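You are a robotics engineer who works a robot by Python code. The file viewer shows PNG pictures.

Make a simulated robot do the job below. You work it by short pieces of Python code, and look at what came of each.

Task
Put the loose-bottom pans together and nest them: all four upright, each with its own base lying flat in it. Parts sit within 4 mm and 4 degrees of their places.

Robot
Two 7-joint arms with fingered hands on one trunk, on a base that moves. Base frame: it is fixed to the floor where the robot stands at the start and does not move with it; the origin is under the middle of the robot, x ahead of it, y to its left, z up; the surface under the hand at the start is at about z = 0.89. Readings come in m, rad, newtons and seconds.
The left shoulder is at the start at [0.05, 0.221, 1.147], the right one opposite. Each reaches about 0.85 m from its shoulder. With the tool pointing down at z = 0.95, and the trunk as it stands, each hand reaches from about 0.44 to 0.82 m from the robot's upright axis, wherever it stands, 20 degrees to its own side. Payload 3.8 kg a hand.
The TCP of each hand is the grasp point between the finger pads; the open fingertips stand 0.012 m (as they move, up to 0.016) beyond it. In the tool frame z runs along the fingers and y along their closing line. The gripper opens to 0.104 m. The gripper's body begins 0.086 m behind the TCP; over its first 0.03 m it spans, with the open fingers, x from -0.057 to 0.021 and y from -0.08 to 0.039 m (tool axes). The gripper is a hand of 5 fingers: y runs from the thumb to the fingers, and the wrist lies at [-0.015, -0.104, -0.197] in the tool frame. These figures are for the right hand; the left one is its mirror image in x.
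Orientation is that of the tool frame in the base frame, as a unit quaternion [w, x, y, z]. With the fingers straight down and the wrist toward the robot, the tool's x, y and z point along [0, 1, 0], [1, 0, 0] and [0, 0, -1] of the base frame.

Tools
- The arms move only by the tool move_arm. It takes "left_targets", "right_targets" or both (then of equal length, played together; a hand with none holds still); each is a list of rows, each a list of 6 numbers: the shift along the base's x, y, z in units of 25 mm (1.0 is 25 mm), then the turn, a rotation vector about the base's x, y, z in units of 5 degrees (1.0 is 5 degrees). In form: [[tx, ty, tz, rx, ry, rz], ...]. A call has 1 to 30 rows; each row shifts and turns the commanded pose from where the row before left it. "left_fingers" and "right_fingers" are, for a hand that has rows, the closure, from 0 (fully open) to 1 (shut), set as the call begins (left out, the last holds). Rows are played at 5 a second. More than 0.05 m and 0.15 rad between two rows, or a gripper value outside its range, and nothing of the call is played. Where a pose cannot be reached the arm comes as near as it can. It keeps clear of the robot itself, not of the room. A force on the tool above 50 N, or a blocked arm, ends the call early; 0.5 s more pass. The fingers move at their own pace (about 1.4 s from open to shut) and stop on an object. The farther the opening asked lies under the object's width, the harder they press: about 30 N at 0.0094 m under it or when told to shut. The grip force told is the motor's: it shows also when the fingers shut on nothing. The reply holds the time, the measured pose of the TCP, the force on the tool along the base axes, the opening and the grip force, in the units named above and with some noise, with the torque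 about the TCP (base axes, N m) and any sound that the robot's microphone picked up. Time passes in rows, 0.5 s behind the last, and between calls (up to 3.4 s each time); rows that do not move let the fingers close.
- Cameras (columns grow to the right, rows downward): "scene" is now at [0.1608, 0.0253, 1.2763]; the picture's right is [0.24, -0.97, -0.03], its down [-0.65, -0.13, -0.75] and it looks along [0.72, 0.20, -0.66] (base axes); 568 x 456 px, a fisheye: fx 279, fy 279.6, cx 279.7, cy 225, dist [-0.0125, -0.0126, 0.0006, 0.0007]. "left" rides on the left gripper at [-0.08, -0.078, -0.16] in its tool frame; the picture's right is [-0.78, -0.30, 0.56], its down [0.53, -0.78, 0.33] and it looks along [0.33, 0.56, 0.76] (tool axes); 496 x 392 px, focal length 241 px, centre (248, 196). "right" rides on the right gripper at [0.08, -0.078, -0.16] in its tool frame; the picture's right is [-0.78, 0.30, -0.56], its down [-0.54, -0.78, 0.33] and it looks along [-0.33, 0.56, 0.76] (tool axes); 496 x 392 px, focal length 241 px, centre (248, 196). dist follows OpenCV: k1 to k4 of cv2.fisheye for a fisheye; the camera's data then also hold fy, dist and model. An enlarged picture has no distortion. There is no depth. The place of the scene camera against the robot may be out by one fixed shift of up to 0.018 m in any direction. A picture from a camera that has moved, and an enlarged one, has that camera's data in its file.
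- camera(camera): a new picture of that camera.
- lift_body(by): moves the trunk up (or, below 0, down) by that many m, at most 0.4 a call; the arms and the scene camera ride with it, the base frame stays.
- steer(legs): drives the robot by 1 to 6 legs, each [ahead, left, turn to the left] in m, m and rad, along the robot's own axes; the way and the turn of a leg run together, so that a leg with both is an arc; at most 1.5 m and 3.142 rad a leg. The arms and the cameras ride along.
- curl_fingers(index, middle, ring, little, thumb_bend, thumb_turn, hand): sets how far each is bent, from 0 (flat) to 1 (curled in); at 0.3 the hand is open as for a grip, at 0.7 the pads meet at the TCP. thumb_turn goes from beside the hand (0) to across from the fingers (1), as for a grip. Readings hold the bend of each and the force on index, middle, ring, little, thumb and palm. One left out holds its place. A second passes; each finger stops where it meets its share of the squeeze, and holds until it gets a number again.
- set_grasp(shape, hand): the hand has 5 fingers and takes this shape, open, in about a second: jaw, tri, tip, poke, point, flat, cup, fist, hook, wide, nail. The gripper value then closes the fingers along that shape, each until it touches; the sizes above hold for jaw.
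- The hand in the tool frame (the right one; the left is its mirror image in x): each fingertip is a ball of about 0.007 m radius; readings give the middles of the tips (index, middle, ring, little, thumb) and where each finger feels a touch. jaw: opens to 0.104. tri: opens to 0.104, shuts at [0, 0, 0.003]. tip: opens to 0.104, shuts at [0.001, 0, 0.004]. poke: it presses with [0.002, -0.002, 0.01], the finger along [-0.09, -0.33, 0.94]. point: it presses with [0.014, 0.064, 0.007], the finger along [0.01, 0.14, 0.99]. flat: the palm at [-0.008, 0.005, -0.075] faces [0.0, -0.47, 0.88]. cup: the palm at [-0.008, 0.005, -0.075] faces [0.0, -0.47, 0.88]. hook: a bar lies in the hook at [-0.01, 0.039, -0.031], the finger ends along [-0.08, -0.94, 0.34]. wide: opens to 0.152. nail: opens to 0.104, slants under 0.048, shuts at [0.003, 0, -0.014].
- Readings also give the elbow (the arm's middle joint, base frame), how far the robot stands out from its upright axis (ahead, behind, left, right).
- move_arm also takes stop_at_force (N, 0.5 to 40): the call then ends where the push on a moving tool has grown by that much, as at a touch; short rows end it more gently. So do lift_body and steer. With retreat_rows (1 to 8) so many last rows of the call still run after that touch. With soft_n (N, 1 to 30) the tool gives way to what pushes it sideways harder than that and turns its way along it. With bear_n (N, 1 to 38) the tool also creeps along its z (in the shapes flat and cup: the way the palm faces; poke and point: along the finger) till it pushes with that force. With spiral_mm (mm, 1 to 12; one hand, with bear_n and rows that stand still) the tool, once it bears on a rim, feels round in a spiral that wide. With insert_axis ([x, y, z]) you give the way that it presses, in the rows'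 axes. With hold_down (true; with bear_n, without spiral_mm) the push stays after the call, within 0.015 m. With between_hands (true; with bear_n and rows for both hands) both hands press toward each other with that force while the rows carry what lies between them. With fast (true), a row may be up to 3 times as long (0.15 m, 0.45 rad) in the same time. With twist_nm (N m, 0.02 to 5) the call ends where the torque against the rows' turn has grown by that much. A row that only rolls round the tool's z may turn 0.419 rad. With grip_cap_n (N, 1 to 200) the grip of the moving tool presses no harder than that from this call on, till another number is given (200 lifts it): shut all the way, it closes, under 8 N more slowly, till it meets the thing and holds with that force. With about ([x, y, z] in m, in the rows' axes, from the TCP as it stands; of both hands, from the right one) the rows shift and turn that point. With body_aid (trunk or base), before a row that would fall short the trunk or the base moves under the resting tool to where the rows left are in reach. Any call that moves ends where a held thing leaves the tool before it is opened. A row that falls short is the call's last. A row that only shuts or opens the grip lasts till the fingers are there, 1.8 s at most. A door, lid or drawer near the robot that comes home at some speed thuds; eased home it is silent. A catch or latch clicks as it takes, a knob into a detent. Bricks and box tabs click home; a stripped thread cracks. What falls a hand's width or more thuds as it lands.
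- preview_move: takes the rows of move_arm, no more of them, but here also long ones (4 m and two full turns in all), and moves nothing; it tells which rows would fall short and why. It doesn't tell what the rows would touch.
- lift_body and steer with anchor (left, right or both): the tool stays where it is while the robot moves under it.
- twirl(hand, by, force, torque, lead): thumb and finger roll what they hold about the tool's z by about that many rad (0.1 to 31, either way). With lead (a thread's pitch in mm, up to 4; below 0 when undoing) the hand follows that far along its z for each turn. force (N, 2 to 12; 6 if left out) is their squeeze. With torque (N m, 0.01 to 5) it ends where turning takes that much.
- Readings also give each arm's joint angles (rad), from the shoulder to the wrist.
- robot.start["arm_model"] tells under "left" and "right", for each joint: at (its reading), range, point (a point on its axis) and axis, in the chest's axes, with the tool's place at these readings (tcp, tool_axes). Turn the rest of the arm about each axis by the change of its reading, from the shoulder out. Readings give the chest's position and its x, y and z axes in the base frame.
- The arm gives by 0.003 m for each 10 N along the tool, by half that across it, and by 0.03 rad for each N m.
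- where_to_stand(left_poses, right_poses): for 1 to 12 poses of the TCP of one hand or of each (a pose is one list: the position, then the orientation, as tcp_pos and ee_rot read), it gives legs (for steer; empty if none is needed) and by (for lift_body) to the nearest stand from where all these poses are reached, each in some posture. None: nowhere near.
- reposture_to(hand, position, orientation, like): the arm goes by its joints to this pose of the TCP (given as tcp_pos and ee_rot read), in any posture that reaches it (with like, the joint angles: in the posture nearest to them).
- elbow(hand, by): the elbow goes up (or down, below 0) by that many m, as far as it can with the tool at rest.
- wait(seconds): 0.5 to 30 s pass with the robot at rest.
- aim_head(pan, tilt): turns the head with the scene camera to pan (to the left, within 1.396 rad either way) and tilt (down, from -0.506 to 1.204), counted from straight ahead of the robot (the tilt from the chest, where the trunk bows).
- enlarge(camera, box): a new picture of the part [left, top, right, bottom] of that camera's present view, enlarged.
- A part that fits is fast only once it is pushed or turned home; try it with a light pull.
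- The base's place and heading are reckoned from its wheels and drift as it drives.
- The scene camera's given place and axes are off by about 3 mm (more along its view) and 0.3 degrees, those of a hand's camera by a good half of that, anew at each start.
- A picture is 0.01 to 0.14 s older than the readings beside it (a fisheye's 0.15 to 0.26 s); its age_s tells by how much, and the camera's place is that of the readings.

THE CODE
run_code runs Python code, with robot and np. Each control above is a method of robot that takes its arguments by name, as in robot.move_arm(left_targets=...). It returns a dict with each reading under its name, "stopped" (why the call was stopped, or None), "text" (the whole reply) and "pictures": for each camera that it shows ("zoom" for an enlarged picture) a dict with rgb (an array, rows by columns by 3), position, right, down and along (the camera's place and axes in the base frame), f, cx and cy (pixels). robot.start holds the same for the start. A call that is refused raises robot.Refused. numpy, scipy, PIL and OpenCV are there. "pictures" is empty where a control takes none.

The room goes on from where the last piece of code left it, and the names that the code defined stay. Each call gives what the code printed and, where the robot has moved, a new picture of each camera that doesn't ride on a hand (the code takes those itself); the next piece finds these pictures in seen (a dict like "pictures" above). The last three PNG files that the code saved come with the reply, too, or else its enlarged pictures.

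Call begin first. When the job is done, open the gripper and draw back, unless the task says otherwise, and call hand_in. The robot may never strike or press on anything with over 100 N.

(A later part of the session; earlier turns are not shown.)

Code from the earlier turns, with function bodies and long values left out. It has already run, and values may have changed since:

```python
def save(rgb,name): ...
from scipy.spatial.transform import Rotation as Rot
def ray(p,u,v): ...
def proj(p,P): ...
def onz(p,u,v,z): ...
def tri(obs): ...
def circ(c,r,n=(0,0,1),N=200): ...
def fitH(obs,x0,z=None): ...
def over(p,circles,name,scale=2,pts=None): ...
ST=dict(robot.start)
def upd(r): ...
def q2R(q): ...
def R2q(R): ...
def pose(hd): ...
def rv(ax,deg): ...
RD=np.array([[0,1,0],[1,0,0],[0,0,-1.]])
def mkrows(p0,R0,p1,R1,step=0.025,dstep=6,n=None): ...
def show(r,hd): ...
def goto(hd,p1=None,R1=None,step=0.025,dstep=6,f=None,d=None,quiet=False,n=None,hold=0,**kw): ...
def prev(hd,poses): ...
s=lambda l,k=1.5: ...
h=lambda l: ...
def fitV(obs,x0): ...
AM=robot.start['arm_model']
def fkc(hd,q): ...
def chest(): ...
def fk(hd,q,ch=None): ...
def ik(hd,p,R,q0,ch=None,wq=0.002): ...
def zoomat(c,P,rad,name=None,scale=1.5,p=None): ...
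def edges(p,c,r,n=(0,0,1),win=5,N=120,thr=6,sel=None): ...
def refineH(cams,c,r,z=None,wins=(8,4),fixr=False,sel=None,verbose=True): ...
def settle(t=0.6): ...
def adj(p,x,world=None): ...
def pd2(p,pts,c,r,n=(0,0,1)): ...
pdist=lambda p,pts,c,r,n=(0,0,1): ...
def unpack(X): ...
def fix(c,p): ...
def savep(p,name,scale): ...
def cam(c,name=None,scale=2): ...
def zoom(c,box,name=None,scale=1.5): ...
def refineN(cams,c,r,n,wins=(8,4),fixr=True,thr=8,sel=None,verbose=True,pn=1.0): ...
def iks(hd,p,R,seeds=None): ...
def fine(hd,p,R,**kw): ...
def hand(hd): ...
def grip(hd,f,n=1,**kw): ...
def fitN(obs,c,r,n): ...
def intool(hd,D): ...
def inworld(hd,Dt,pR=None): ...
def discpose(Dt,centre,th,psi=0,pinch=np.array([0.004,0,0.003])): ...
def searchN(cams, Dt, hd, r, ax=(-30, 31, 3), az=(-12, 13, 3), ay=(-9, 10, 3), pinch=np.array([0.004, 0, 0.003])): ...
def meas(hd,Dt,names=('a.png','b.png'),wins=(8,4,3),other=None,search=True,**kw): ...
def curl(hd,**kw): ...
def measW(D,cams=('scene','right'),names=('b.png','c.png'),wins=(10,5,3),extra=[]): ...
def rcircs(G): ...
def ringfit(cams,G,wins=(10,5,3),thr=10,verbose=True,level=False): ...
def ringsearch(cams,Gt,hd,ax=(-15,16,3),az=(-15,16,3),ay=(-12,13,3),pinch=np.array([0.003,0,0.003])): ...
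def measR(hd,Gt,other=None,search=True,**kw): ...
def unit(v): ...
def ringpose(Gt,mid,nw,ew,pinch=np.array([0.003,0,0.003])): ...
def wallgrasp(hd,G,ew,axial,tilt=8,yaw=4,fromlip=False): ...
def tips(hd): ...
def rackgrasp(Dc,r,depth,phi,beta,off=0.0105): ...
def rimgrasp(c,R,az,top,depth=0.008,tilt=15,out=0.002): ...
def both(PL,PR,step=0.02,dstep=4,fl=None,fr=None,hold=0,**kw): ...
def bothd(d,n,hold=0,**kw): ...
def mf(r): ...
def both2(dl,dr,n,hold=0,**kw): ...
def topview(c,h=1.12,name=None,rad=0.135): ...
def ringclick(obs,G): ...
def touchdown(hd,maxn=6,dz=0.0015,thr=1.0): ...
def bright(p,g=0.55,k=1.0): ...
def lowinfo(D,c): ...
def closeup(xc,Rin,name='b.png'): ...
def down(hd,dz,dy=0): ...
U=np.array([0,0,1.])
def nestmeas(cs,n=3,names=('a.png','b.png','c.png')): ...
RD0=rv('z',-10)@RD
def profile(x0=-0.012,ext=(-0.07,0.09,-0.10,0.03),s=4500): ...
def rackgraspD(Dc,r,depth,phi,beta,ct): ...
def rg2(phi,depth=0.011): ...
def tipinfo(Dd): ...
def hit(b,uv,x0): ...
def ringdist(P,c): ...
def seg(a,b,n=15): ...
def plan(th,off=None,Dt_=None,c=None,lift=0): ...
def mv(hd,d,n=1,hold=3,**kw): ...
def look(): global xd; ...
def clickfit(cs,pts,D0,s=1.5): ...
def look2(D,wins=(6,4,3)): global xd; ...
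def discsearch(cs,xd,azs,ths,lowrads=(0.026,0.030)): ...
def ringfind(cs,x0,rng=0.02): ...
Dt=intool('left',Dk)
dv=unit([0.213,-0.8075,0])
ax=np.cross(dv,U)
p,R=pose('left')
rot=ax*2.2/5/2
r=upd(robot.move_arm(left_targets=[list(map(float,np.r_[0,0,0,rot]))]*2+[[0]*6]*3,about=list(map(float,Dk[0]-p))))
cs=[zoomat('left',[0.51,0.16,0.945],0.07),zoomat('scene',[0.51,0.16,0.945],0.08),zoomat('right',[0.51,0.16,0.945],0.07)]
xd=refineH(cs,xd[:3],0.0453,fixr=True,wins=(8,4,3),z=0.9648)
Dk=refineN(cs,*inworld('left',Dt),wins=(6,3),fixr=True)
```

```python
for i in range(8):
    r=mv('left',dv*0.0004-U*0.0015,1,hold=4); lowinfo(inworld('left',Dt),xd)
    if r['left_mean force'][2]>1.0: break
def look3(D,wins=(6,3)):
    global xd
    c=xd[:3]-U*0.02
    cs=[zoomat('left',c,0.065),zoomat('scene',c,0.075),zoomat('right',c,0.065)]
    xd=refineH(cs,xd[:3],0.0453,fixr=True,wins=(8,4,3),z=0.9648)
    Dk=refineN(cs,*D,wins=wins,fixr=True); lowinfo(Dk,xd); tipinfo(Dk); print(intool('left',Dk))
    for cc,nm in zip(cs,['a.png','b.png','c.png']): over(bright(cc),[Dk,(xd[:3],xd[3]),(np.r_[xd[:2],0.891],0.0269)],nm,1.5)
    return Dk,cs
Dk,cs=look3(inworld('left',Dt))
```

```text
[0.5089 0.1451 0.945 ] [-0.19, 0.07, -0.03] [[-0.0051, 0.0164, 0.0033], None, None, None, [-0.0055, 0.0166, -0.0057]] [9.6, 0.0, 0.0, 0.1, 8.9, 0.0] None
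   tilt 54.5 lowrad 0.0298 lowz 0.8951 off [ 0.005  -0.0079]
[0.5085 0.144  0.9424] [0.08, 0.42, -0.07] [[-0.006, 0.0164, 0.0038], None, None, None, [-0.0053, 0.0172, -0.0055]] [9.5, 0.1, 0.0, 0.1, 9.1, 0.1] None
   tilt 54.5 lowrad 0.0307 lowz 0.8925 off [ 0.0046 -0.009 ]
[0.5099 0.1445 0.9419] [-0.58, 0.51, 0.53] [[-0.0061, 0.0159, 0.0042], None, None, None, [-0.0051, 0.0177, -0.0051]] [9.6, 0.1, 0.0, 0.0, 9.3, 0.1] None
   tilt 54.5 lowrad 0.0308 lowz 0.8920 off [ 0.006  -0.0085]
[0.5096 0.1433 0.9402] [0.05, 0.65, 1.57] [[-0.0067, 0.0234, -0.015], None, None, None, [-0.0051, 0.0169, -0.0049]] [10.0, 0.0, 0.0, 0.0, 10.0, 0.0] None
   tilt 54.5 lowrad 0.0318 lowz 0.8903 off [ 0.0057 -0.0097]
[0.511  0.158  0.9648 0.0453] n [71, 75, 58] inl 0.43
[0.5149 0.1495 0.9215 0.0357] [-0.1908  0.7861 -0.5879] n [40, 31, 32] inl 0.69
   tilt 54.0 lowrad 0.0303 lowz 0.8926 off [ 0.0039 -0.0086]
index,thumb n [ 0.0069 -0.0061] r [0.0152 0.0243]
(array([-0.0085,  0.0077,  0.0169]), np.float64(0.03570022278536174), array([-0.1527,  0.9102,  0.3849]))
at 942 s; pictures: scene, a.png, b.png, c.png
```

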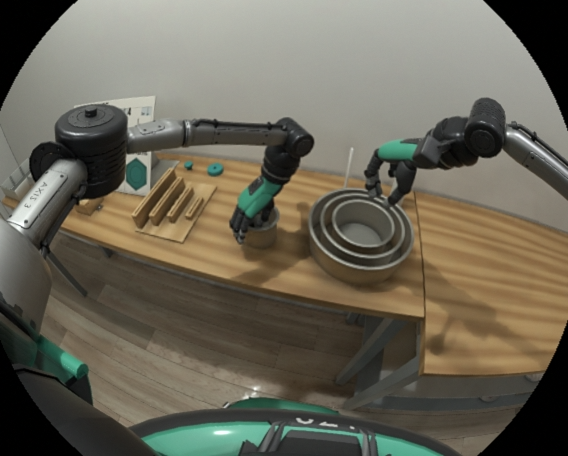

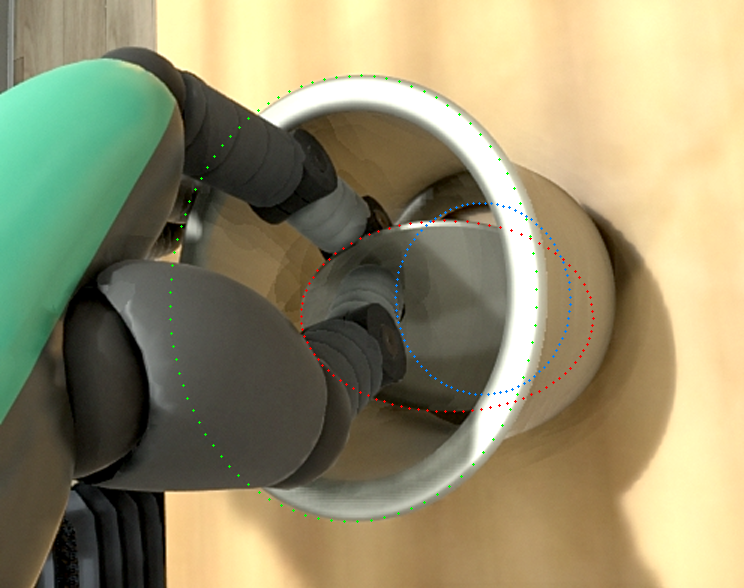

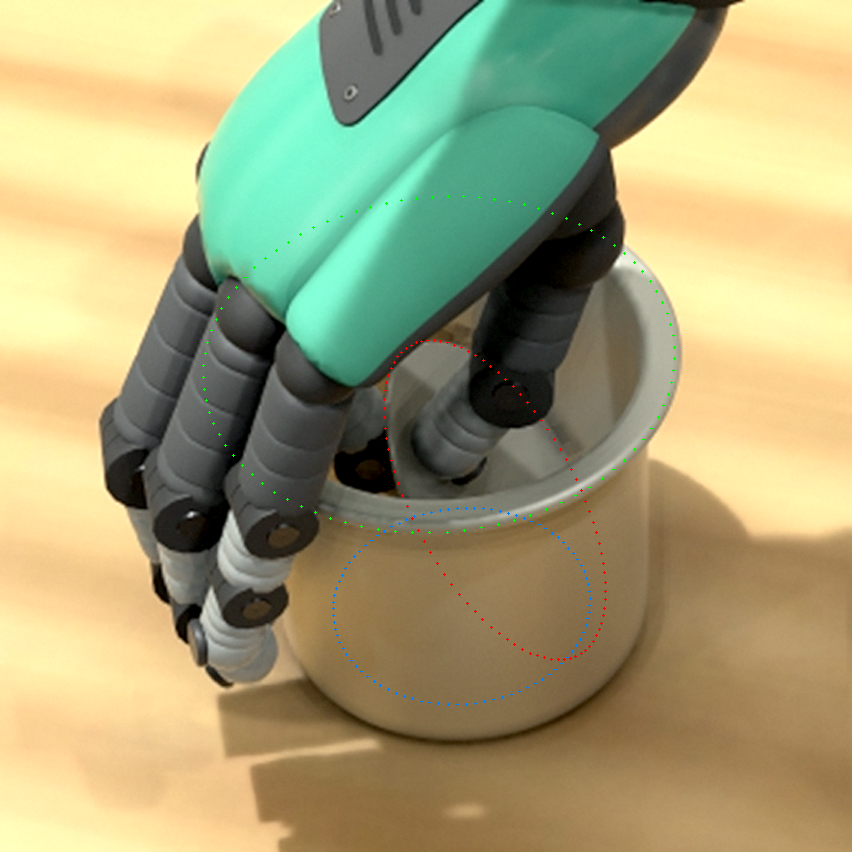

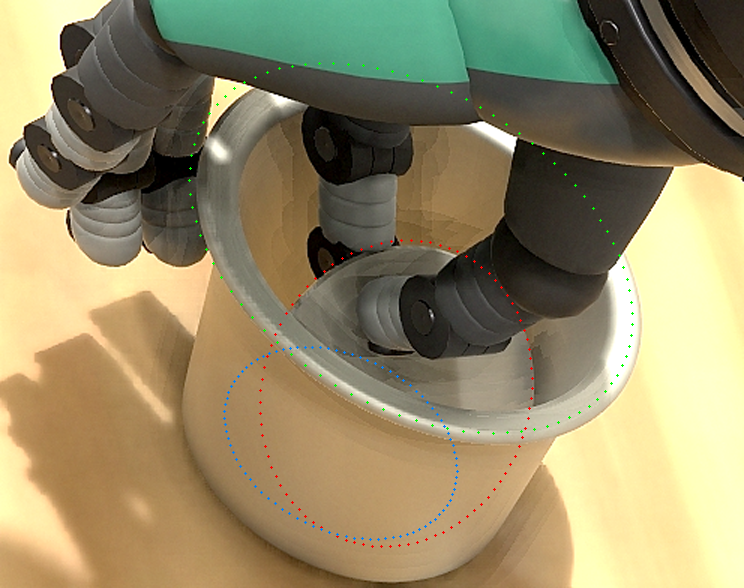

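```python
curl('left',index=0.595,thumb_bend=0.73); settle(0.5)
Dk,cs=look3(Dk,wins=(8,5,3))
```

```text
left t 942.8 pos [0.5091 0.1433 0.9396] z [ 0.021 -0.233 -0.972] y [-0.375  0.9   -0.224] F [-0.6, -0.1, 0.0] T [0.01, -0.01, 0.02] w 0.0087 g 0.0 stop None
    ['left_mean force: [0.13, 0.14, 0.21]', 'right_mean force: [-0.04, -0.04, -0.07]']
 bend [0.58, 0.31, 0.3, 0.3, 0.73, 1.0] ff [0.1, 0.1, 0.1, 0.0, 0.0, 0.0] tips [[-0.0068, 0.0221, 0.0046], [0.0115, 0.058, 0.0041], [0.0276, 0.0601, -0.0001], [0.0434, 0.0567, -0.0185], [-0.0009, -0.0013, -0.0009]]
[0.512  0.1595 0.9648 0.0453] n [80, 72, 75] inl 0.59
[0.5158 0.1489 0.9234 0.0357] [-0.3306  0.76   -0.5596] n [39, 41, 36] inl 0.61
   tilt 56.0 lowrad 0.0312 lowz 0.8938 off [ 0.0038 -0.0106]
index,thumb n [ 0.0096 -0.0128] r [0.0161 0.013 ]
(array([-0.0094,  0.0064,  0.0145]), np.float64(0.035700303019201934), array([-0.0115,  0.9326,  0.3607]))
at 943 s; pictures: scene, a.png, b.png, c.png
```

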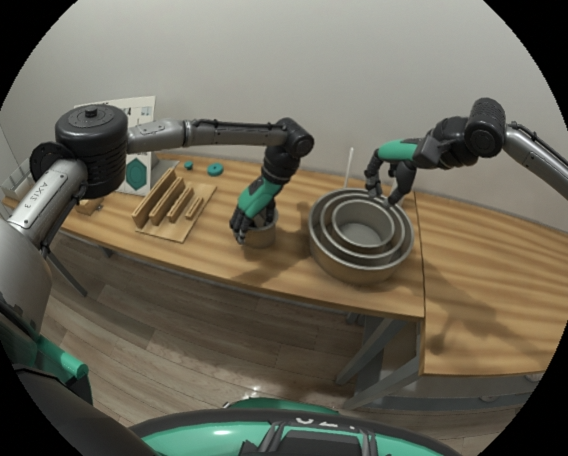

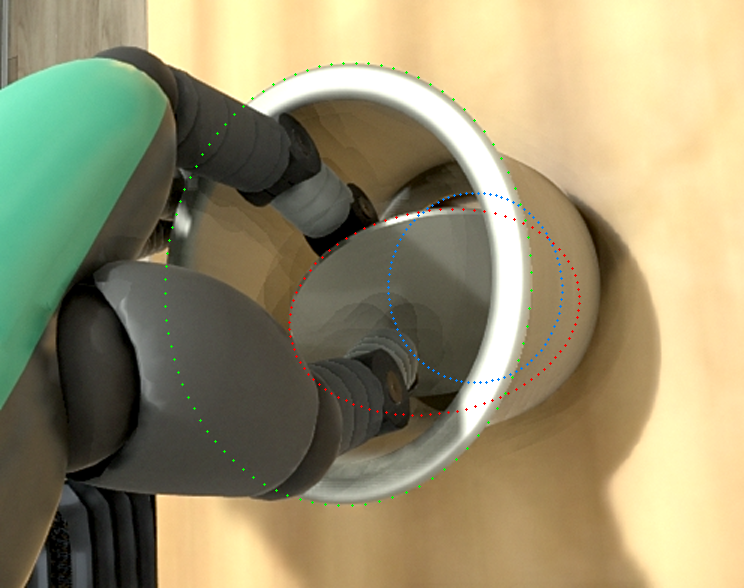

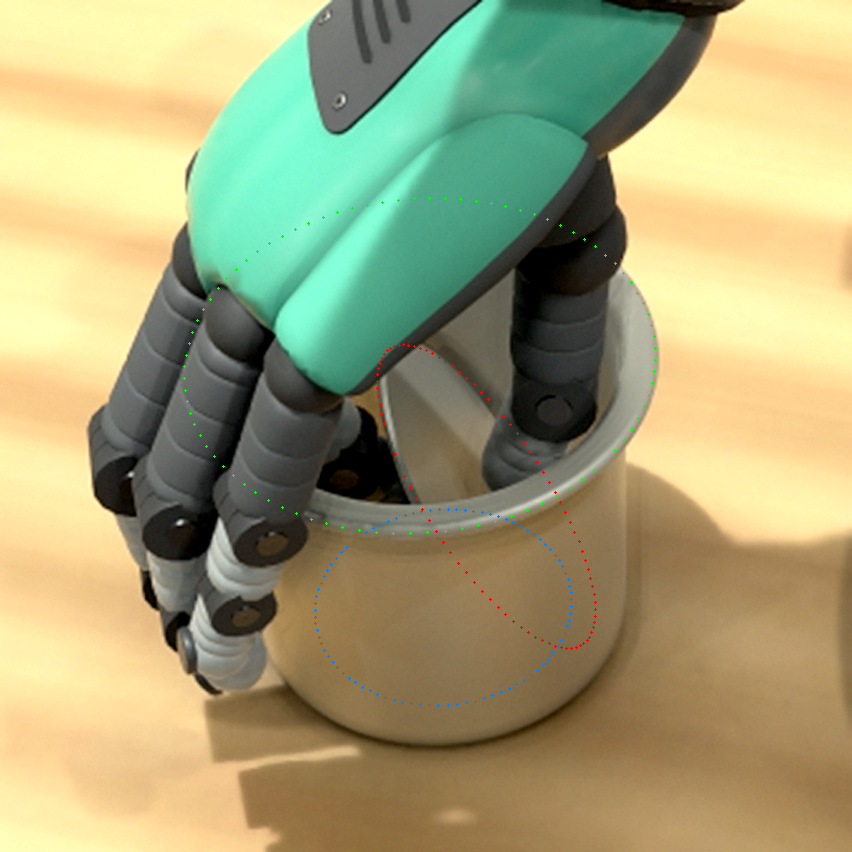

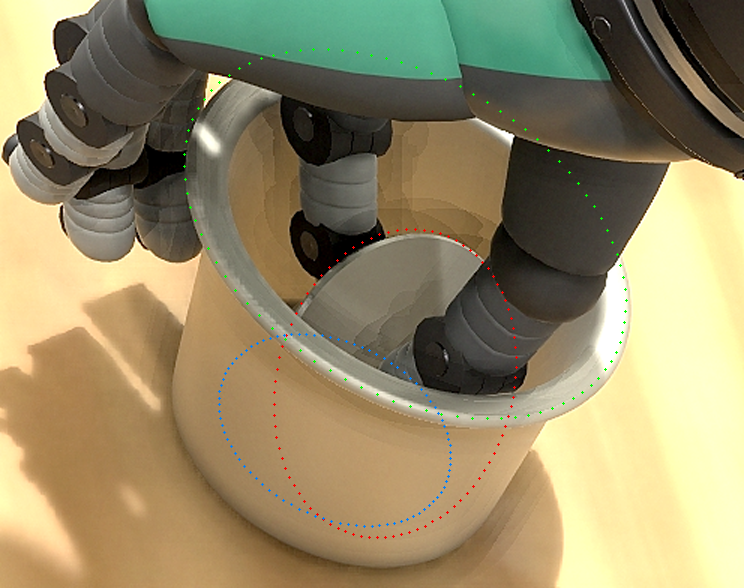

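```python
h=unit([-0.39,0.92,0]); w=h*np.sin(np.radians(33))+U*np.cos(np.radians(33))
mv('left',w*0.012,6)
a=zoomat('right',xd[:3]-U*0.02,0.065); over(bright(a),[Dk,(xd[:3],xd[3])],'a.png',1.5)
mv('left',w*0.020,10); settle(0.6)
b=zoomat('scene',xd[:3]-U*0.02,0.075,'b.png'); c=zoomat('left',xd[:3]-U*0.03,0.065); over(bright(c),[(xd[:3],xd[3])],'c.png',1.5)
```

```text
[0.5069 0.1494 0.9504] [-0.31, 0.5, 0.22] None [0.2, 0.0, 0.0, 0.1, 0.0, 0.1] None
[0.5037 0.1593 0.967 ] [0.15, -0.11, -0.07] None [0.0, 0.0, 0.0, 0.1, 0.0, 0.1] None
at 949 s; pictures: scene, a.png, b.png, c.png
```

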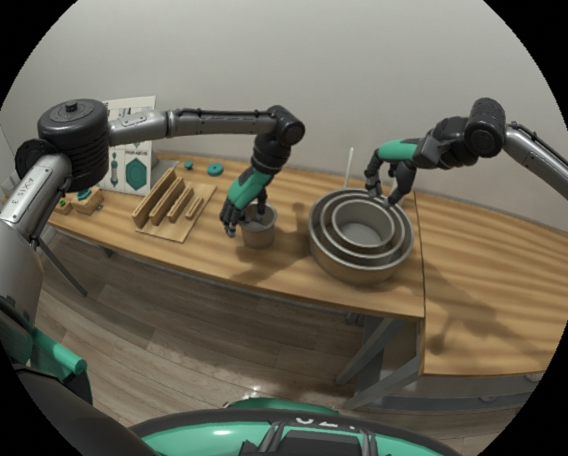

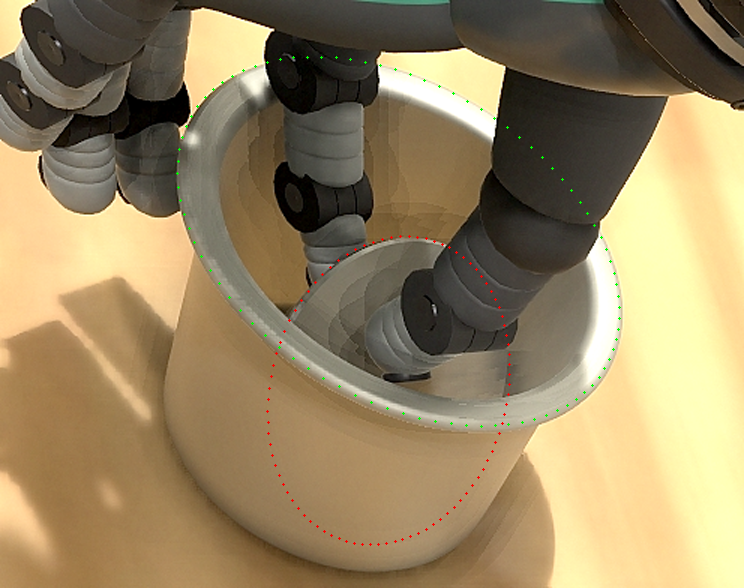

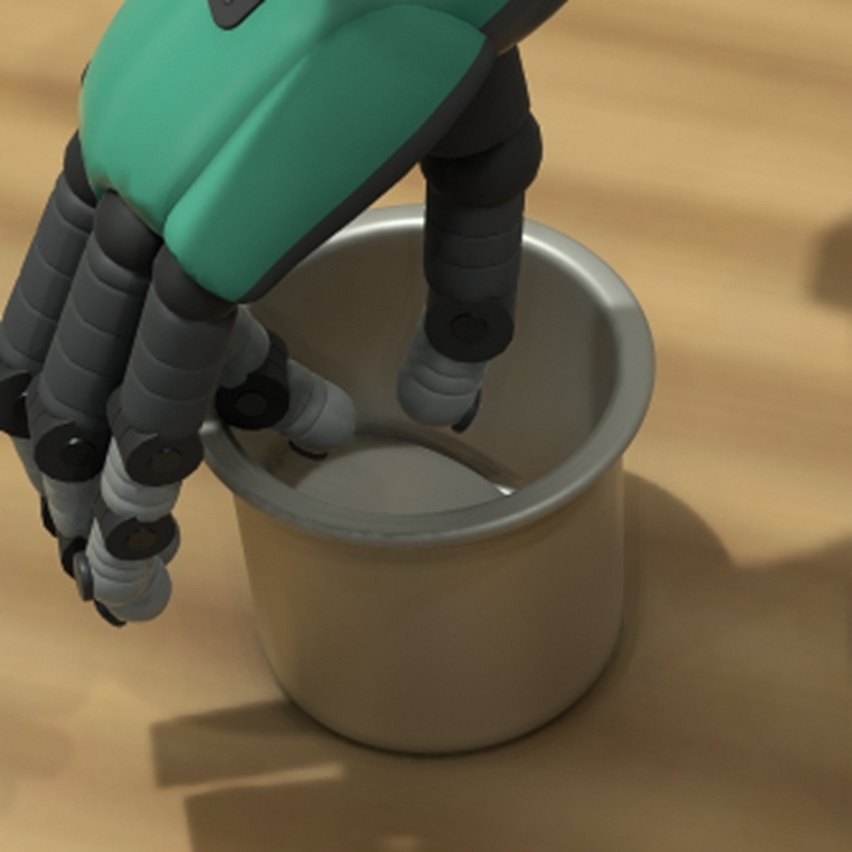

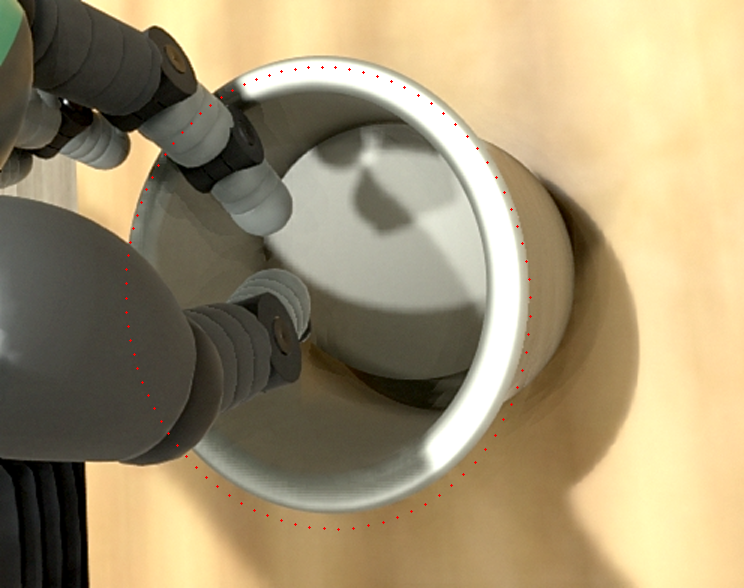

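```python
p,R=pose('left'); mv('left',U*0.03+h*0.004,6); goto('left',p+U*0.11,R,quiet=True)
goto('left',np.array([0.50,0.20,1.08]),rv('z',0)@RD); settle(1.0)
c=xd[:3]-U*0.035
cs=[zoomat('left',c,0.06),zoomat('scene',c,0.075),zoomat('right',c,0.065)]
xd=refineH(cs,xd[:3]+[0,0.003,0],0.0453,fixr=True,wins=(8,4,3),z=0.9648)
for cc,nm in zip(cs,['a.png','b.png','c.png']): over(bright(cc),[(np.r_[xd[:2],0.893],0.0357),(xd[:3],xd[3]),(np.r_[xd[:2],0.891],0.0269)],nm,1.5)
```

```text
[0.5007 0.1632 0.9975] [0.22, 0.41, 0.13] None [0.1, 0.0, 0.1, 0.0, 0.0, 0.1] None
left t 956.3 pos [0.5003 0.2011 1.0806] z [ 0.003 -0.003 -1.   ] y [ 1.    -0.003  0.003] F [0.5, 0.4, -0.1] T [0.0, 0.0, 0.02] w 0.0093 g 0.0 stop None
    ["left joints allow a turn about the tool's z of: [3.491, -2.269]"]
[0.5109 0.1624 0.9648 0.0455] n [106, 120, 101] inl 0.86
at 957 s; pictures: scene, a.png, b.png, c.png
```

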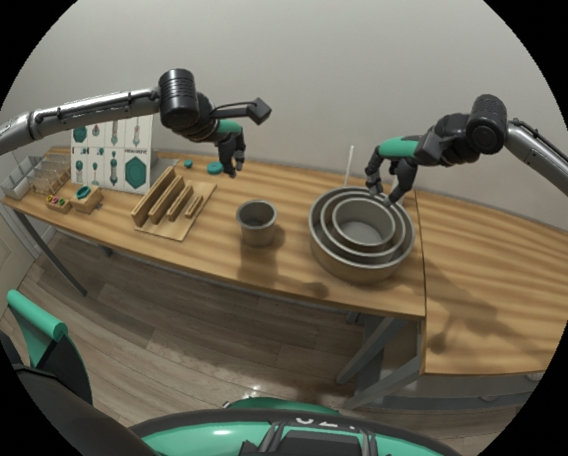

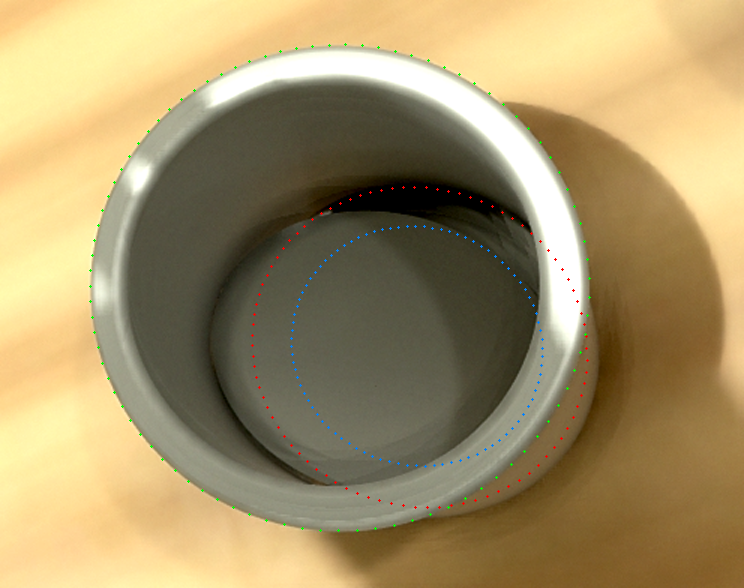

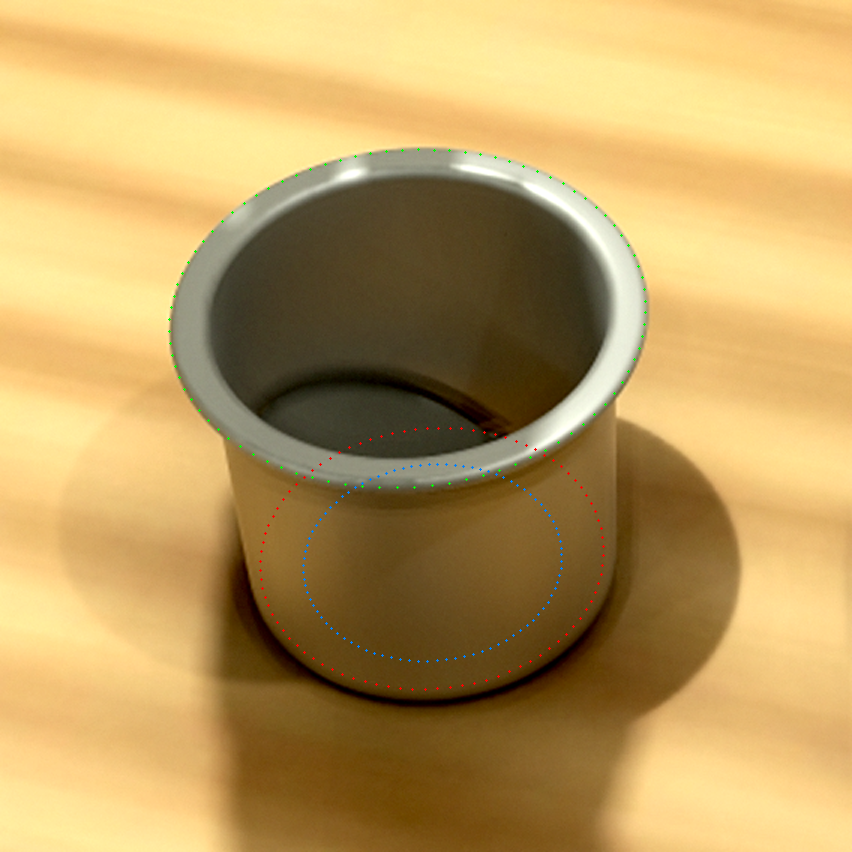

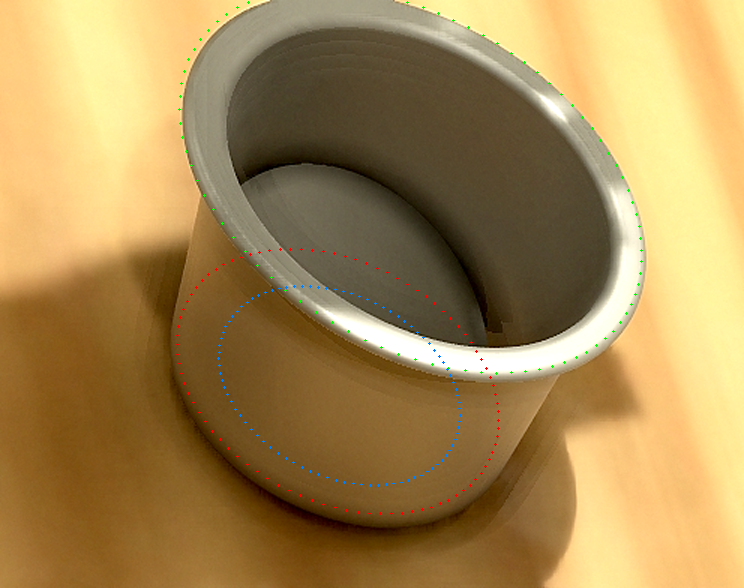

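```python
pts=[[(210,340),(225,280),(280,230),(350,211),(430,220),(490,252),(535,300),(225,400),(280,460),(325,483)],[(262,415),(300,388),(350,380),(420,392),(480,422)],[(245,182),(300,163),(370,177),(440,235),(480,305)]]
Dk=clickfit(cs,pts,(np.array([0.509,0.166,0.906]),0.0357,np.array([-0.2,0.35,-0.9]))); print(Dk); lowinfo(Dk,xd)
for cc,nm in zip(cs,['a.png','b.png']): over(bright(cc),[Dk,(np.r_[xd[:2],0.891],0.0269)],nm,1.5)
n=Dk[2]*np.sign(Dk[2][2]); dv=unit([n[0],n[1],0]); print(dv)
lo=np.r_[xd[:2],0.891]+dv*0.027
goto('left',np.array([0.51,0.255,1.07]),rv('z',0)@RD); settle(1.0)
a=zoomat('left',lo,0.03); over(bright(a),[Dk,(np.r_[xd[:2],0.891],0.0269)],'c.png',1.5)
```

```text
[-0.  -0.2 -0.5 -0.4  0.1 -0.  -0.2  0.4  0.2 -0.3 -0.1 -0.   0.1  0.3  0.6 -0.4 -0.   0.2 -0.1  0.3]
(array([0.5097, 0.1668, 0.9068]), 0.0357, array([-0.158 ,  0.4488, -0.8795]))
   tilt 28.4 lowrad 0.0269 lowz 0.8898 off [-0.0012  0.0043]
[ 0.332  -0.9433  0.    ]
left t 958.3 pos [0.508  0.2535 1.0708] z [-0.008  0.003 -1.   ] y [ 1.    -0.003 -0.008] F [-0.3, -1.1, -0.1] T [0.02, -0.02, 0.01] w 0.0093 g 0.0 stop None
    ["left joints allow a turn about the tool's z of: [3.316, -2.443]"]
at 959 s; pictures: scene, a.png, b.png, c.png
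```

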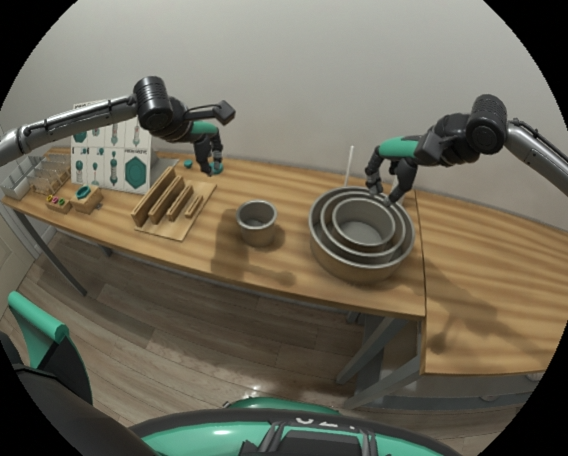

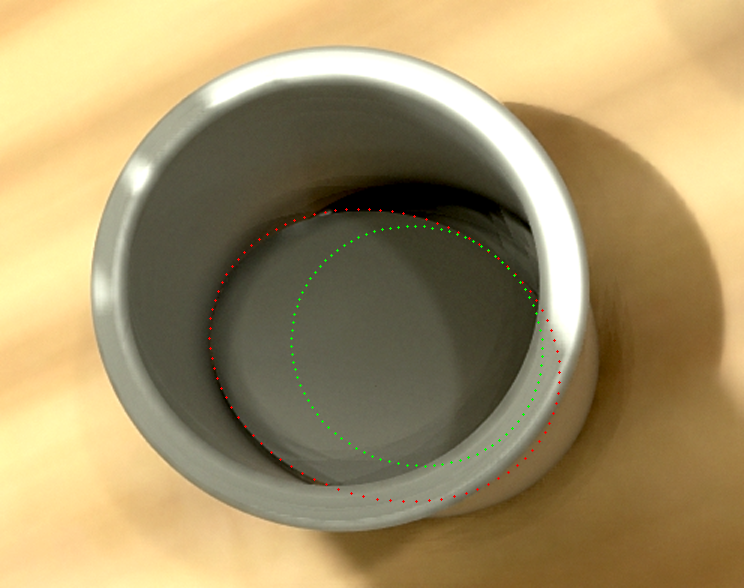

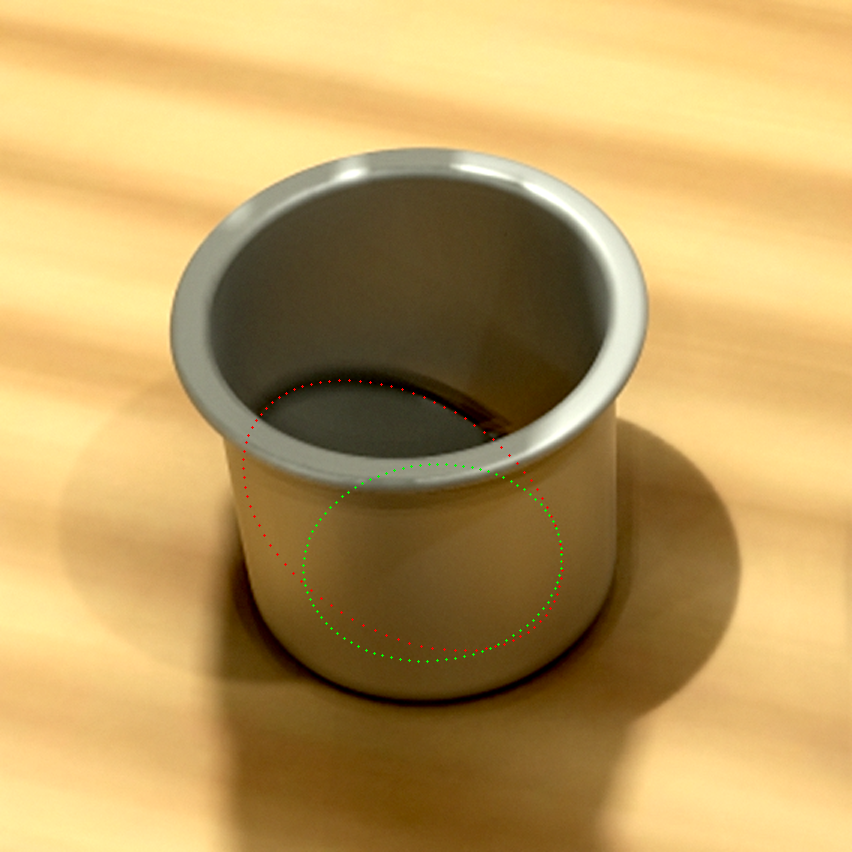

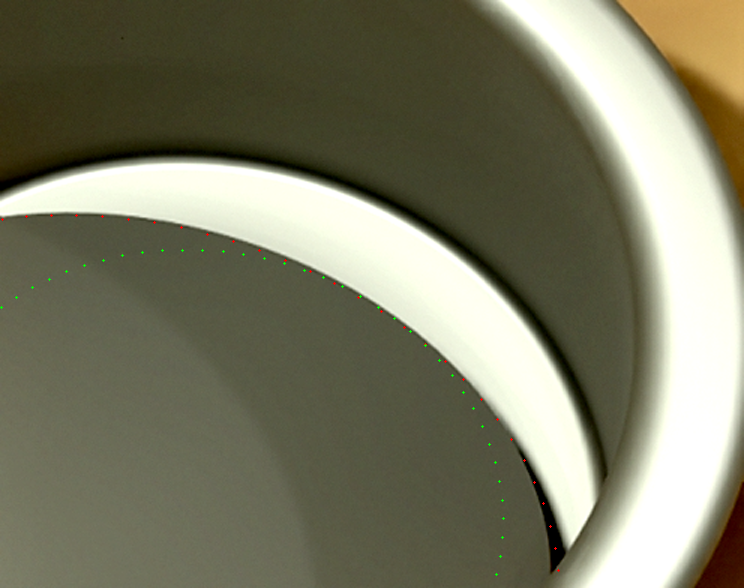

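```python
Dw=Dk
goto('left',np.r_[xd[:2],1.06],RD0,quiet=True)
upd(robot.set_grasp(shape='tri',hand='left')); grip('left',0.0,4)
curl('left',index=0.27,middle=0.28)
fine('left',np.r_[xd[:2],0.99],RD0)
goto('left',np.r_[xd[:2],0.958],RD0,step=0.005,hold=2,stop_at_force=5); hand('left')
fine('left',np.r_[xd[:2],0.958],RD0)
r=upd(robot.move_arm(left_targets=[[0]*6]*8,left_fingers=0.6,grip_cap_n=12)); show(r,'left'); hand('left')
p,R=pose('left'); Gt=intool('left',(np.r_[xd[:2],0.8895],0.0381,U)); Dt=intool('left',Dw)
goto('left',p+U*0.04,R,step=0.005,hold=2); hand('left'); settle(0.8)
G=inworld('left',Gt); c=G[0]+U*0.04
cs=[zoomat('left',c,0.065),zoomat('scene',c,0.075),zoomat('right',c,0.07)]
for cc,nm in zip(cs,['a.png','b.png','c.png']): over(bright(cc),[inworld('left',Dt)]+rcircs(G),nm,1.5)
```

```text
left t 962.6 pos [0.5117 0.163  1.0583] z [ 0.  0. -1.] y [ 0.986 -0.168  0.   ] F [-0.1, -0.2, 0.3] T [0.01, 0.02, 0.0] w 0.0966 g 0.1 stop None
    ['left_mean force: [-0.01, 0.06, -0.13]', 'right_mean force: [-0.18, -0.11, 0.01]', "left joints allow a turn about the tool's z of: [3.316, -2.443]"]
 bend [0.32, 0.3, 0.95, 0.96, 0.35, 0.98] ff [0.0, 0.1, 0.0, 0.1, 0.0, 0.0] tips [[-0.0079, 0.0542, 0.0038], [0.0084, 0.0583, 0.0037], [0.0248, -0.007, -0.0555], [0.0365, -0.0079, -0.0623], [-0.0002, -0.0594, 0.0014]]
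left t 963.6 pos [0.5117 0.163  1.0583] z [ 0.  0. -1.] y [ 0.986 -0.168  0.   ] F [-0.7, 0.0, 0.0] T [0.02, 0.01, 0.04] w 0.1062 g 0.0 stop None
    ['left_mean force: [0.22, -0.07, 0.2]', 'right_mean force: [0.12, -0.02, -0.06]']
 bend [0.28, 0.28, 0.95, 0.96, 0.35, 0.97] ff [0.1, 0.0, 0.0, 0.1, 0.1, 0.0] tips [[-0.0062, 0.0621, 0.0017], [0.0119, 0.0623, 0.0043], [0.0248, -0.007, -0.0555], [0.0365, -0.0079, -0.0623], [-0.0002, -0.0594, 0.0014]]
left t 965.8 pos [0.5097 0.163  0.9895] z [-0.002 -0.001 -1.   ] y [ 0.984 -0.178 -0.001] F [-0.4, -1.2, 0.4] T [0.01, 0.01, 0.05] w 0.1062 g 0.0 stop None
    ["left joints allow a turn about the tool's z of: [0.349, -2.443]"]
left t 968.2 pos [0.5134 0.1629 0.9556] z [ 0.01   0.001 -1.   ] y [ 0.986 -0.168  0.01 ] F [0.8, -0.2, 0.7] T [0.0, -0.01, 0.0] w 0.1062 g 0.1 stop None
    ['left_mean force: [-0.39, 0.28, 0.19]', 'right_mean force: [-0.15, -0.13, -0.24]', "left joints allow a turn about the tool's z of: [0.349, -2.443]"]
 bend [0.28, 0.28, 0.95, 0.96, 0.35, 0.97] ff [0.0, 0.0, 0.1, 0.0, 0.1, 0.1] tips [[-0.0062, 0.0621, 0.0017], [0.0119, 0.0623, 0.0043], [0.0248, -0.007, -0.0555], [0.0365, -0.0079, -0.0623], [-0.0002, -0.0594, 0.0014]]
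left t 969.8 pos [0.5114 0.1609 0.9573] z [-0.    -0.003 -1.   ] y [ 0.984 -0.178  0.   ] F [0.6, 0.1, -0.3] T [0.0, -0.02, -0.03] w 0.1062 g 0.1 stop None
    ["left joints allow a turn about the tool's z of: [0.349, -2.443]"]
left t 972.3 pos [0.5114 0.161  0.957 ] z [-0.    -0.003 -1.   ] y [ 0.984 -0.178  0.   ] F [-0.6, 0.8, -0.3] T [0.05, 0.01, 0.01] w 0.0793 g 11.7 stop None
    ['left_mean force: [-0.07, -0.09, -0.12]', 'left_touch: [[-0.009, 0.0479, -0.0075], [0.0075, 0.0448, 0.0001], -, -, [0.0009, -0.0418, -0.0069]]', 'right_mean force: [0.01, 0.25, 0.02]', "left joints allow a turn about the tool's z of: [0.349, -2.443]"]
 bend [0.36, 0.39, 1.0, 1.0, 0.42, 0.99] ff [7.7, 6.0, 0.0, 0.0, 13.5, 0.1] tips [[-0.0087, 0.0528, 0.0038], [0.0089, 0.0483, 0.0043], [0.0254, -0.0053, -0.0647], [0.0371, -0.006, -0.0701], [-0.0003, -0.046, 0.0031]]
left t 974.8 pos [0.512  0.1613 0.9961] z [-0.    -0.003 -1.   ] y [ 0.984 -0.178  0.   ] F [-0.3, -0.9, -1.2] T [0.02, 0.0, 0.01] w 0.0793 g 11.6 stop None
    ['left_mean force: [-0.39, 0.51, -0.86]', 'left_touch: [[-0.0088, 0.0479, -0.0081], [0.0077, 0.0449, 0.0003], -, -, [0.001, -0.0424, -0.007]]', 'right_mean force: [0.18, 0.11, 0.12]', "left joints allow a turn about the tool's z of: [0.524, -2.443]"]
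 bend [0.35, 0.39, 1.0, 1.0, 0.42, 0.99] ff [7.9, 5.9, 0.0, 0.0, 13.5, 0.0] tips [[-0.0087, 0.0528, 0.0038], [0.0089, 0.0483, 0.0043], [0.025, -0.0053, -0.0653], [0.0375, -0.0052, -0.0704], [-0.0003, -0.046, 0.0031]]
at 976 s; pictures: scene, a.png, b.png, c.png
```

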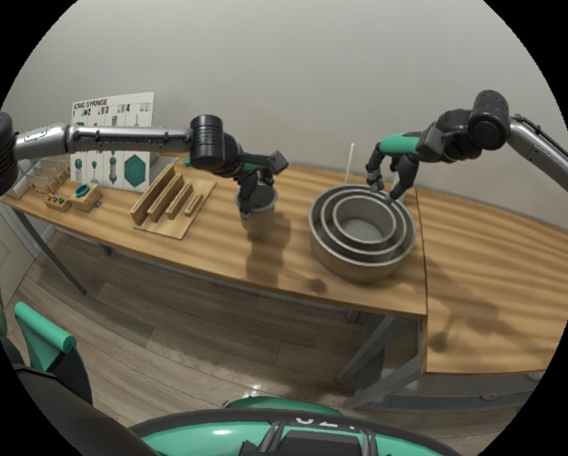

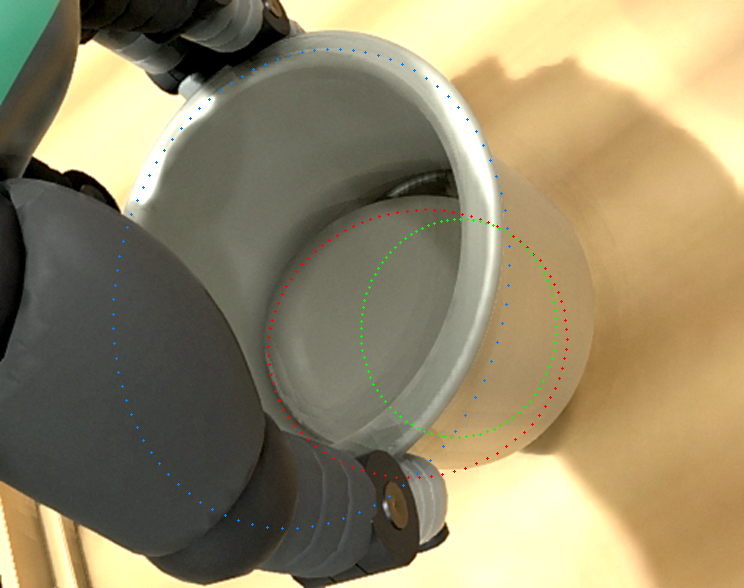

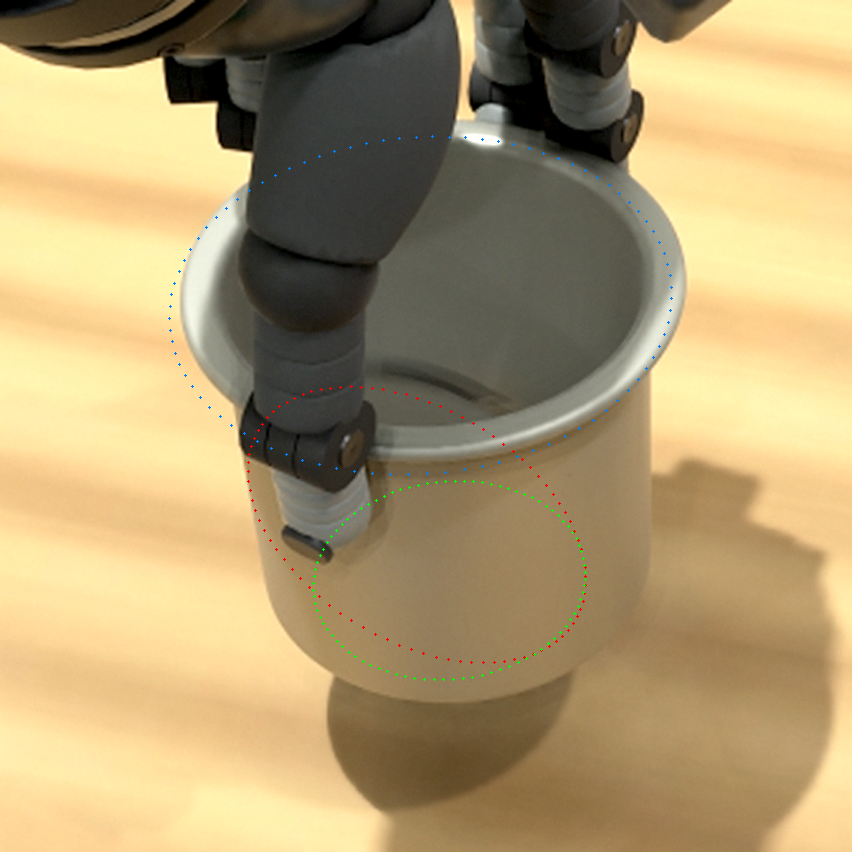

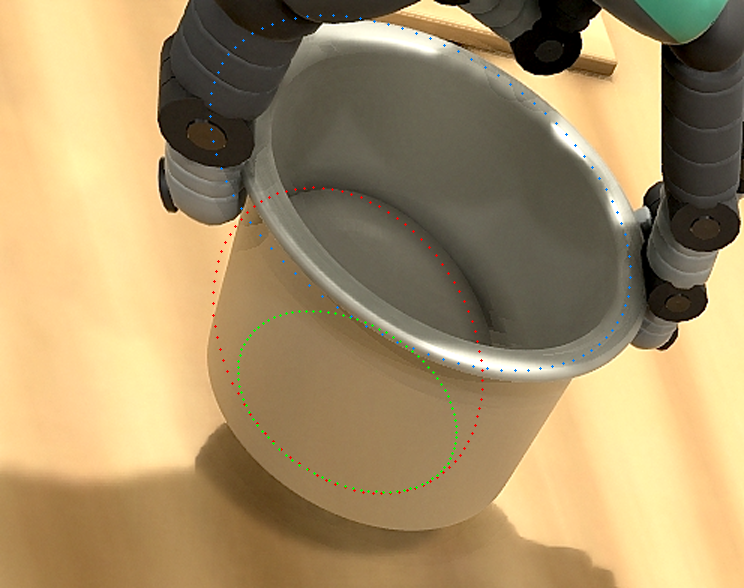

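```python
G=ringfit(cs,(G[0]+[0.002,-0.002,0],0.0381,U),wins=(12,6,3)); Gt=intool('left',G); print(Gt)
tipP=np.array([0.014,0.064,0.007])
def pokepose(P,az,el,roll=0):
    a,e=np.radians(az),np.radians(el); h=np.array([np.cos(a),np.sin(a),0]); z=h*np.cos(e)+U*np.sin(e); y=h*np.sin(e)-U*np.cos(e)
    R=np.c_[np.cross(y,z),y,z]@rv('z',roll); return np.array(P)-R@tipP,R
Pb=np.array([0.54,0.19,1.21])
print('left',iks('left',Pb+U*0.069,RD0,[ST['left_joint angles']])); prev('left',[(Pb+U*0.069,RD0)])
print(ST['right_joint angles'],AM['right']['range'])
for az,el,roll in [(50,65,0),(70,65,0),(50,65,30),(50,65,-30),(50,55,0)]:
    p,R=pokepose(Pb,az,el,roll); print(az,el,roll,'wrist',p+R@[-0.015,-0.104,-0.197],'cam',p+R@[0.08,-0.078,-0.16],iks('right',p,R))
```

```text
ring [0.5155 0.1618 0.9302] [-0.0001 -0.0104  0.9999] n [45, 61, 12, 61] inl 0.68
(array([0.0012, 0.0031, 0.0664]), 0.0381, array([-0.013 ,  0.002 , -0.9999]))
left [(array([ 1.99,  0.88, -1.49,  1.65,  1.48, -1.39,  0.61]), np.float64(0.61))]
3 every row is in reach
left fingertips at the last pose, as now bent (base frame): [[0.589, 0.172, 1.275], [0.588, 0.191, 1.275], [0.539, 0.215, 1.345], [0.541, 0.227, 1.35], [0.494, 0.198, 1.277]]
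[1.604, 0.939, -1.501, 2.032, 1.347, -1.033, 0.424] [[-1.15192, 2.96706], [-0.40143, 2.56563], [-2.56563, 2.56563], [0.03491, 2.51327], [-2.86234, 2.86234], [-2.00713, 2.00713], [-3.00197, 3.00197]]
50 65 0 wrist [0.3645 0.026  1.0961] cam [ 0.4625 -0.0051  1.1187] [(array([ 0.27, -0.15, -0.61,  1.67,  2.1 , -0.24,  1.15]), np.float64(0.25)), (array([ 0.94,  0.31, -1.37,  1.67, -1.52, -0.6 , -0.79]), np.float64(0.71)), (array([ 0.3 , -0.11, -0.65,  1.67, -0.89,  0.21, -2.09]), np.float64(0.29)), (array([ 0.77,  0.26, -1.19,  1.67,  1.46,  0.45,  2.36]), np.float64(0.64))]
70 65 0 wrist [ 0.4312 -0.0242  1.0961] cam [ 0.5339 -0.0198  1.1187] [(array([ 0.45, -0.04, -0.54,  1.52,  2.14, -0.61,  1.45]), np.float64(0.36)), (array([ 1.28,  0.39, -1.68,  1.52, -1.92, -0.73,  0.06]), np.float64(0.79)), (array([ 0.54,  0.09, -0.7 ,  1.52, -0.67,  0.51, -1.88]), np.float64(0.49))]
50 65 30 wrist [ 0.4365 -0.025   1.0927] cam [ 0.5404 -0.0089  1.0967] [(array([ 0.45, -0.06, -0.52,  1.49,  2.2 , -0.65,  1.64]), np.float64(0.34)), (array([ 1.29,  0.38, -1.69,  1.49, -1.93, -0.79,  0.33]), np.float64(0.78)), (array([ 0.57,  0.11, -0.72,  1.49, -0.52,  0.53, -1.75]), np.float64(0.51))]
50 65 -30 wrist [0.3247 0.1031 1.0805] cam [0.3932 0.0365 1.1246] [(array([ 0.59, -0.01, -1.12,  1.54,  1.5 ,  0.68,  1.65]), np.float64(0.39)), (array([ 0.87,  0.08, -1.41,  1.54, -1.36, -0.94, -1.46]), np.float64(0.48))]
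50 55 0 wrist [0.3541 0.0136 1.1393] cam [ 0.4542 -0.0149  1.1546] [(array([ 0.26, -0.16, -0.59,  1.81,  0.92, -0.31,  2.32]), np.float64(0.24)), (array([ 0.94,  0.36, -1.29,  1.81, -1.01, -0.46, -1.26]), np.float64(0.7)), (array([ 0.31, -0.09, -0.65,  1.81, -2.32,  0.25, -0.64]), np.float64(0.31))]
at 976 s; pictures: scene
```

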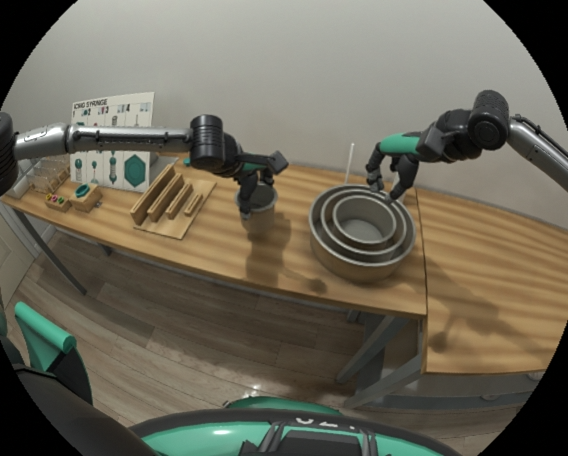

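```python
p,R=pose('left'); goto('left',np.r_[p[:2],1.13],RD0,quiet=True); goto('left',np.array([0.53,0.33,1.30]),RD0); hand('left')
p,R=pose('right'); goto('right',np.array([0.50,-0.10,1.26]),R)
upd(robot.set_grasp(shape='point',hand='right')); hand('right')
p1,R1=pokepose([0.52,0.03,1.29],65,65)
sol=iks('right',p1,R1,[[1.2,0.37,-1.6,1.55,-1.85,-0.7,-0.1],[0.9,0.3,-1.2,1.67,1.46,0.45,2.36]]); print(sol)
q=Rot.from_matrix(R1).as_quat(); 
r=upd(robot.reposture_to(hand='right',position=list(map(float,p1)),orientation=[float(q[3]),float(q[0]),float(q[1]),float(q[2])],like=list(map(float,sol[0][0])))); show(r,'right'); print(ST['right_joint angles'],ST.get('right_elbow'))
```

```text
left t 979.7 pos [0.5261 0.3312 1.2976] z [-0.001  0.002 -1.   ] y [ 0.985 -0.17  -0.002] F [0.3, 0.7, -1.8] T [-0.02, 0.0, 0.0] w 0.0793 g 12.1 stop None
    ['left_touch: [[-0.0078, 0.0476, -0.0085], [0.008, 0.045, 0.0008], -, -, [0.0014, -0.0419, -0.0066]]', "left joints allow a turn about the tool's z of: [1.396, -2.094]"]
 bend [0.35, 0.39, 1.0, 1.0, 0.42, 0.99] ff [8.4, 6.1, 0.0, 0.1, 13.5, 0.0] tips [[-0.0076, 0.052, 0.0039], [0.0089, 0.0483, 0.0043], [0.0263, -0.004, -0.0662], [0.0375, -0.0052, -0.0704], [-0.0003, -0.046, 0.0031]]
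right t 981.5 pos [ 0.5005 -0.0996  1.2537] z [-0.002  0.001 -1.   ] y [ 0.744  0.668 -0.001] F [-0.3, -0.6, -0.6] T [0.01, -0.01, -0.03] w 0.0163 g 0.1 stop None
    ['left_touch: [[-0.0081, 0.0487, -0.0079], [0.0077, 0.0454, -0.0002], -, -, [0.0015, -0.0424, -0.0069]]', "right joints allow a turn about the tool's z of: [2.618, -1.571]"]
 bend [0.27, 0.99, 0.96, 0.97, 1.0, 0.6] ff [0.1, 0.0, 0.1, 0.0, 0.0, 0.0] tips [[0.014, 0.0649, -0.0003], [-0.0092, -0.0072, -0.0544], [-0.0259, -0.0104, -0.0569], [-0.0387, -0.0108, -0.0617], [0.0193, 0.0331, -0.0268]]
[(array([ 1.31,  0.95, -1.55,  1.98, -1.94, -0.62,  0.14]), np.float64(0.53))]
Traceback (most recent call last):
  File "code140", line 8, in <module>
    r=upd(robot.reposture_to(hand='right',position=list(map(float,p1)),orientation=[float(q[3]),float(q[0]),float(q[1]),float(q[2])],like=list(map(float,sol[0][0])))); show(r,'right'); print(ST['right_joint angles'],ST.get('right_elbow'))
          ~~~~~~~~~~~~~~~~~~^^^^^^^^^^^^^^^^^^^^^^^^^^^^^^^^^^^^^^^^^^^^^^^^^^^^^^^^^^^^^^^^^^^^^^^^^^^^^^^^^^^^^^^^^^^^^^^^^^^^^^^^^^^^^^^^^^^^^^^^^^^^^^^^^^^^^^^^^
Refused: it found no way there; nothing moved
at 983 s; pictures: scene
```

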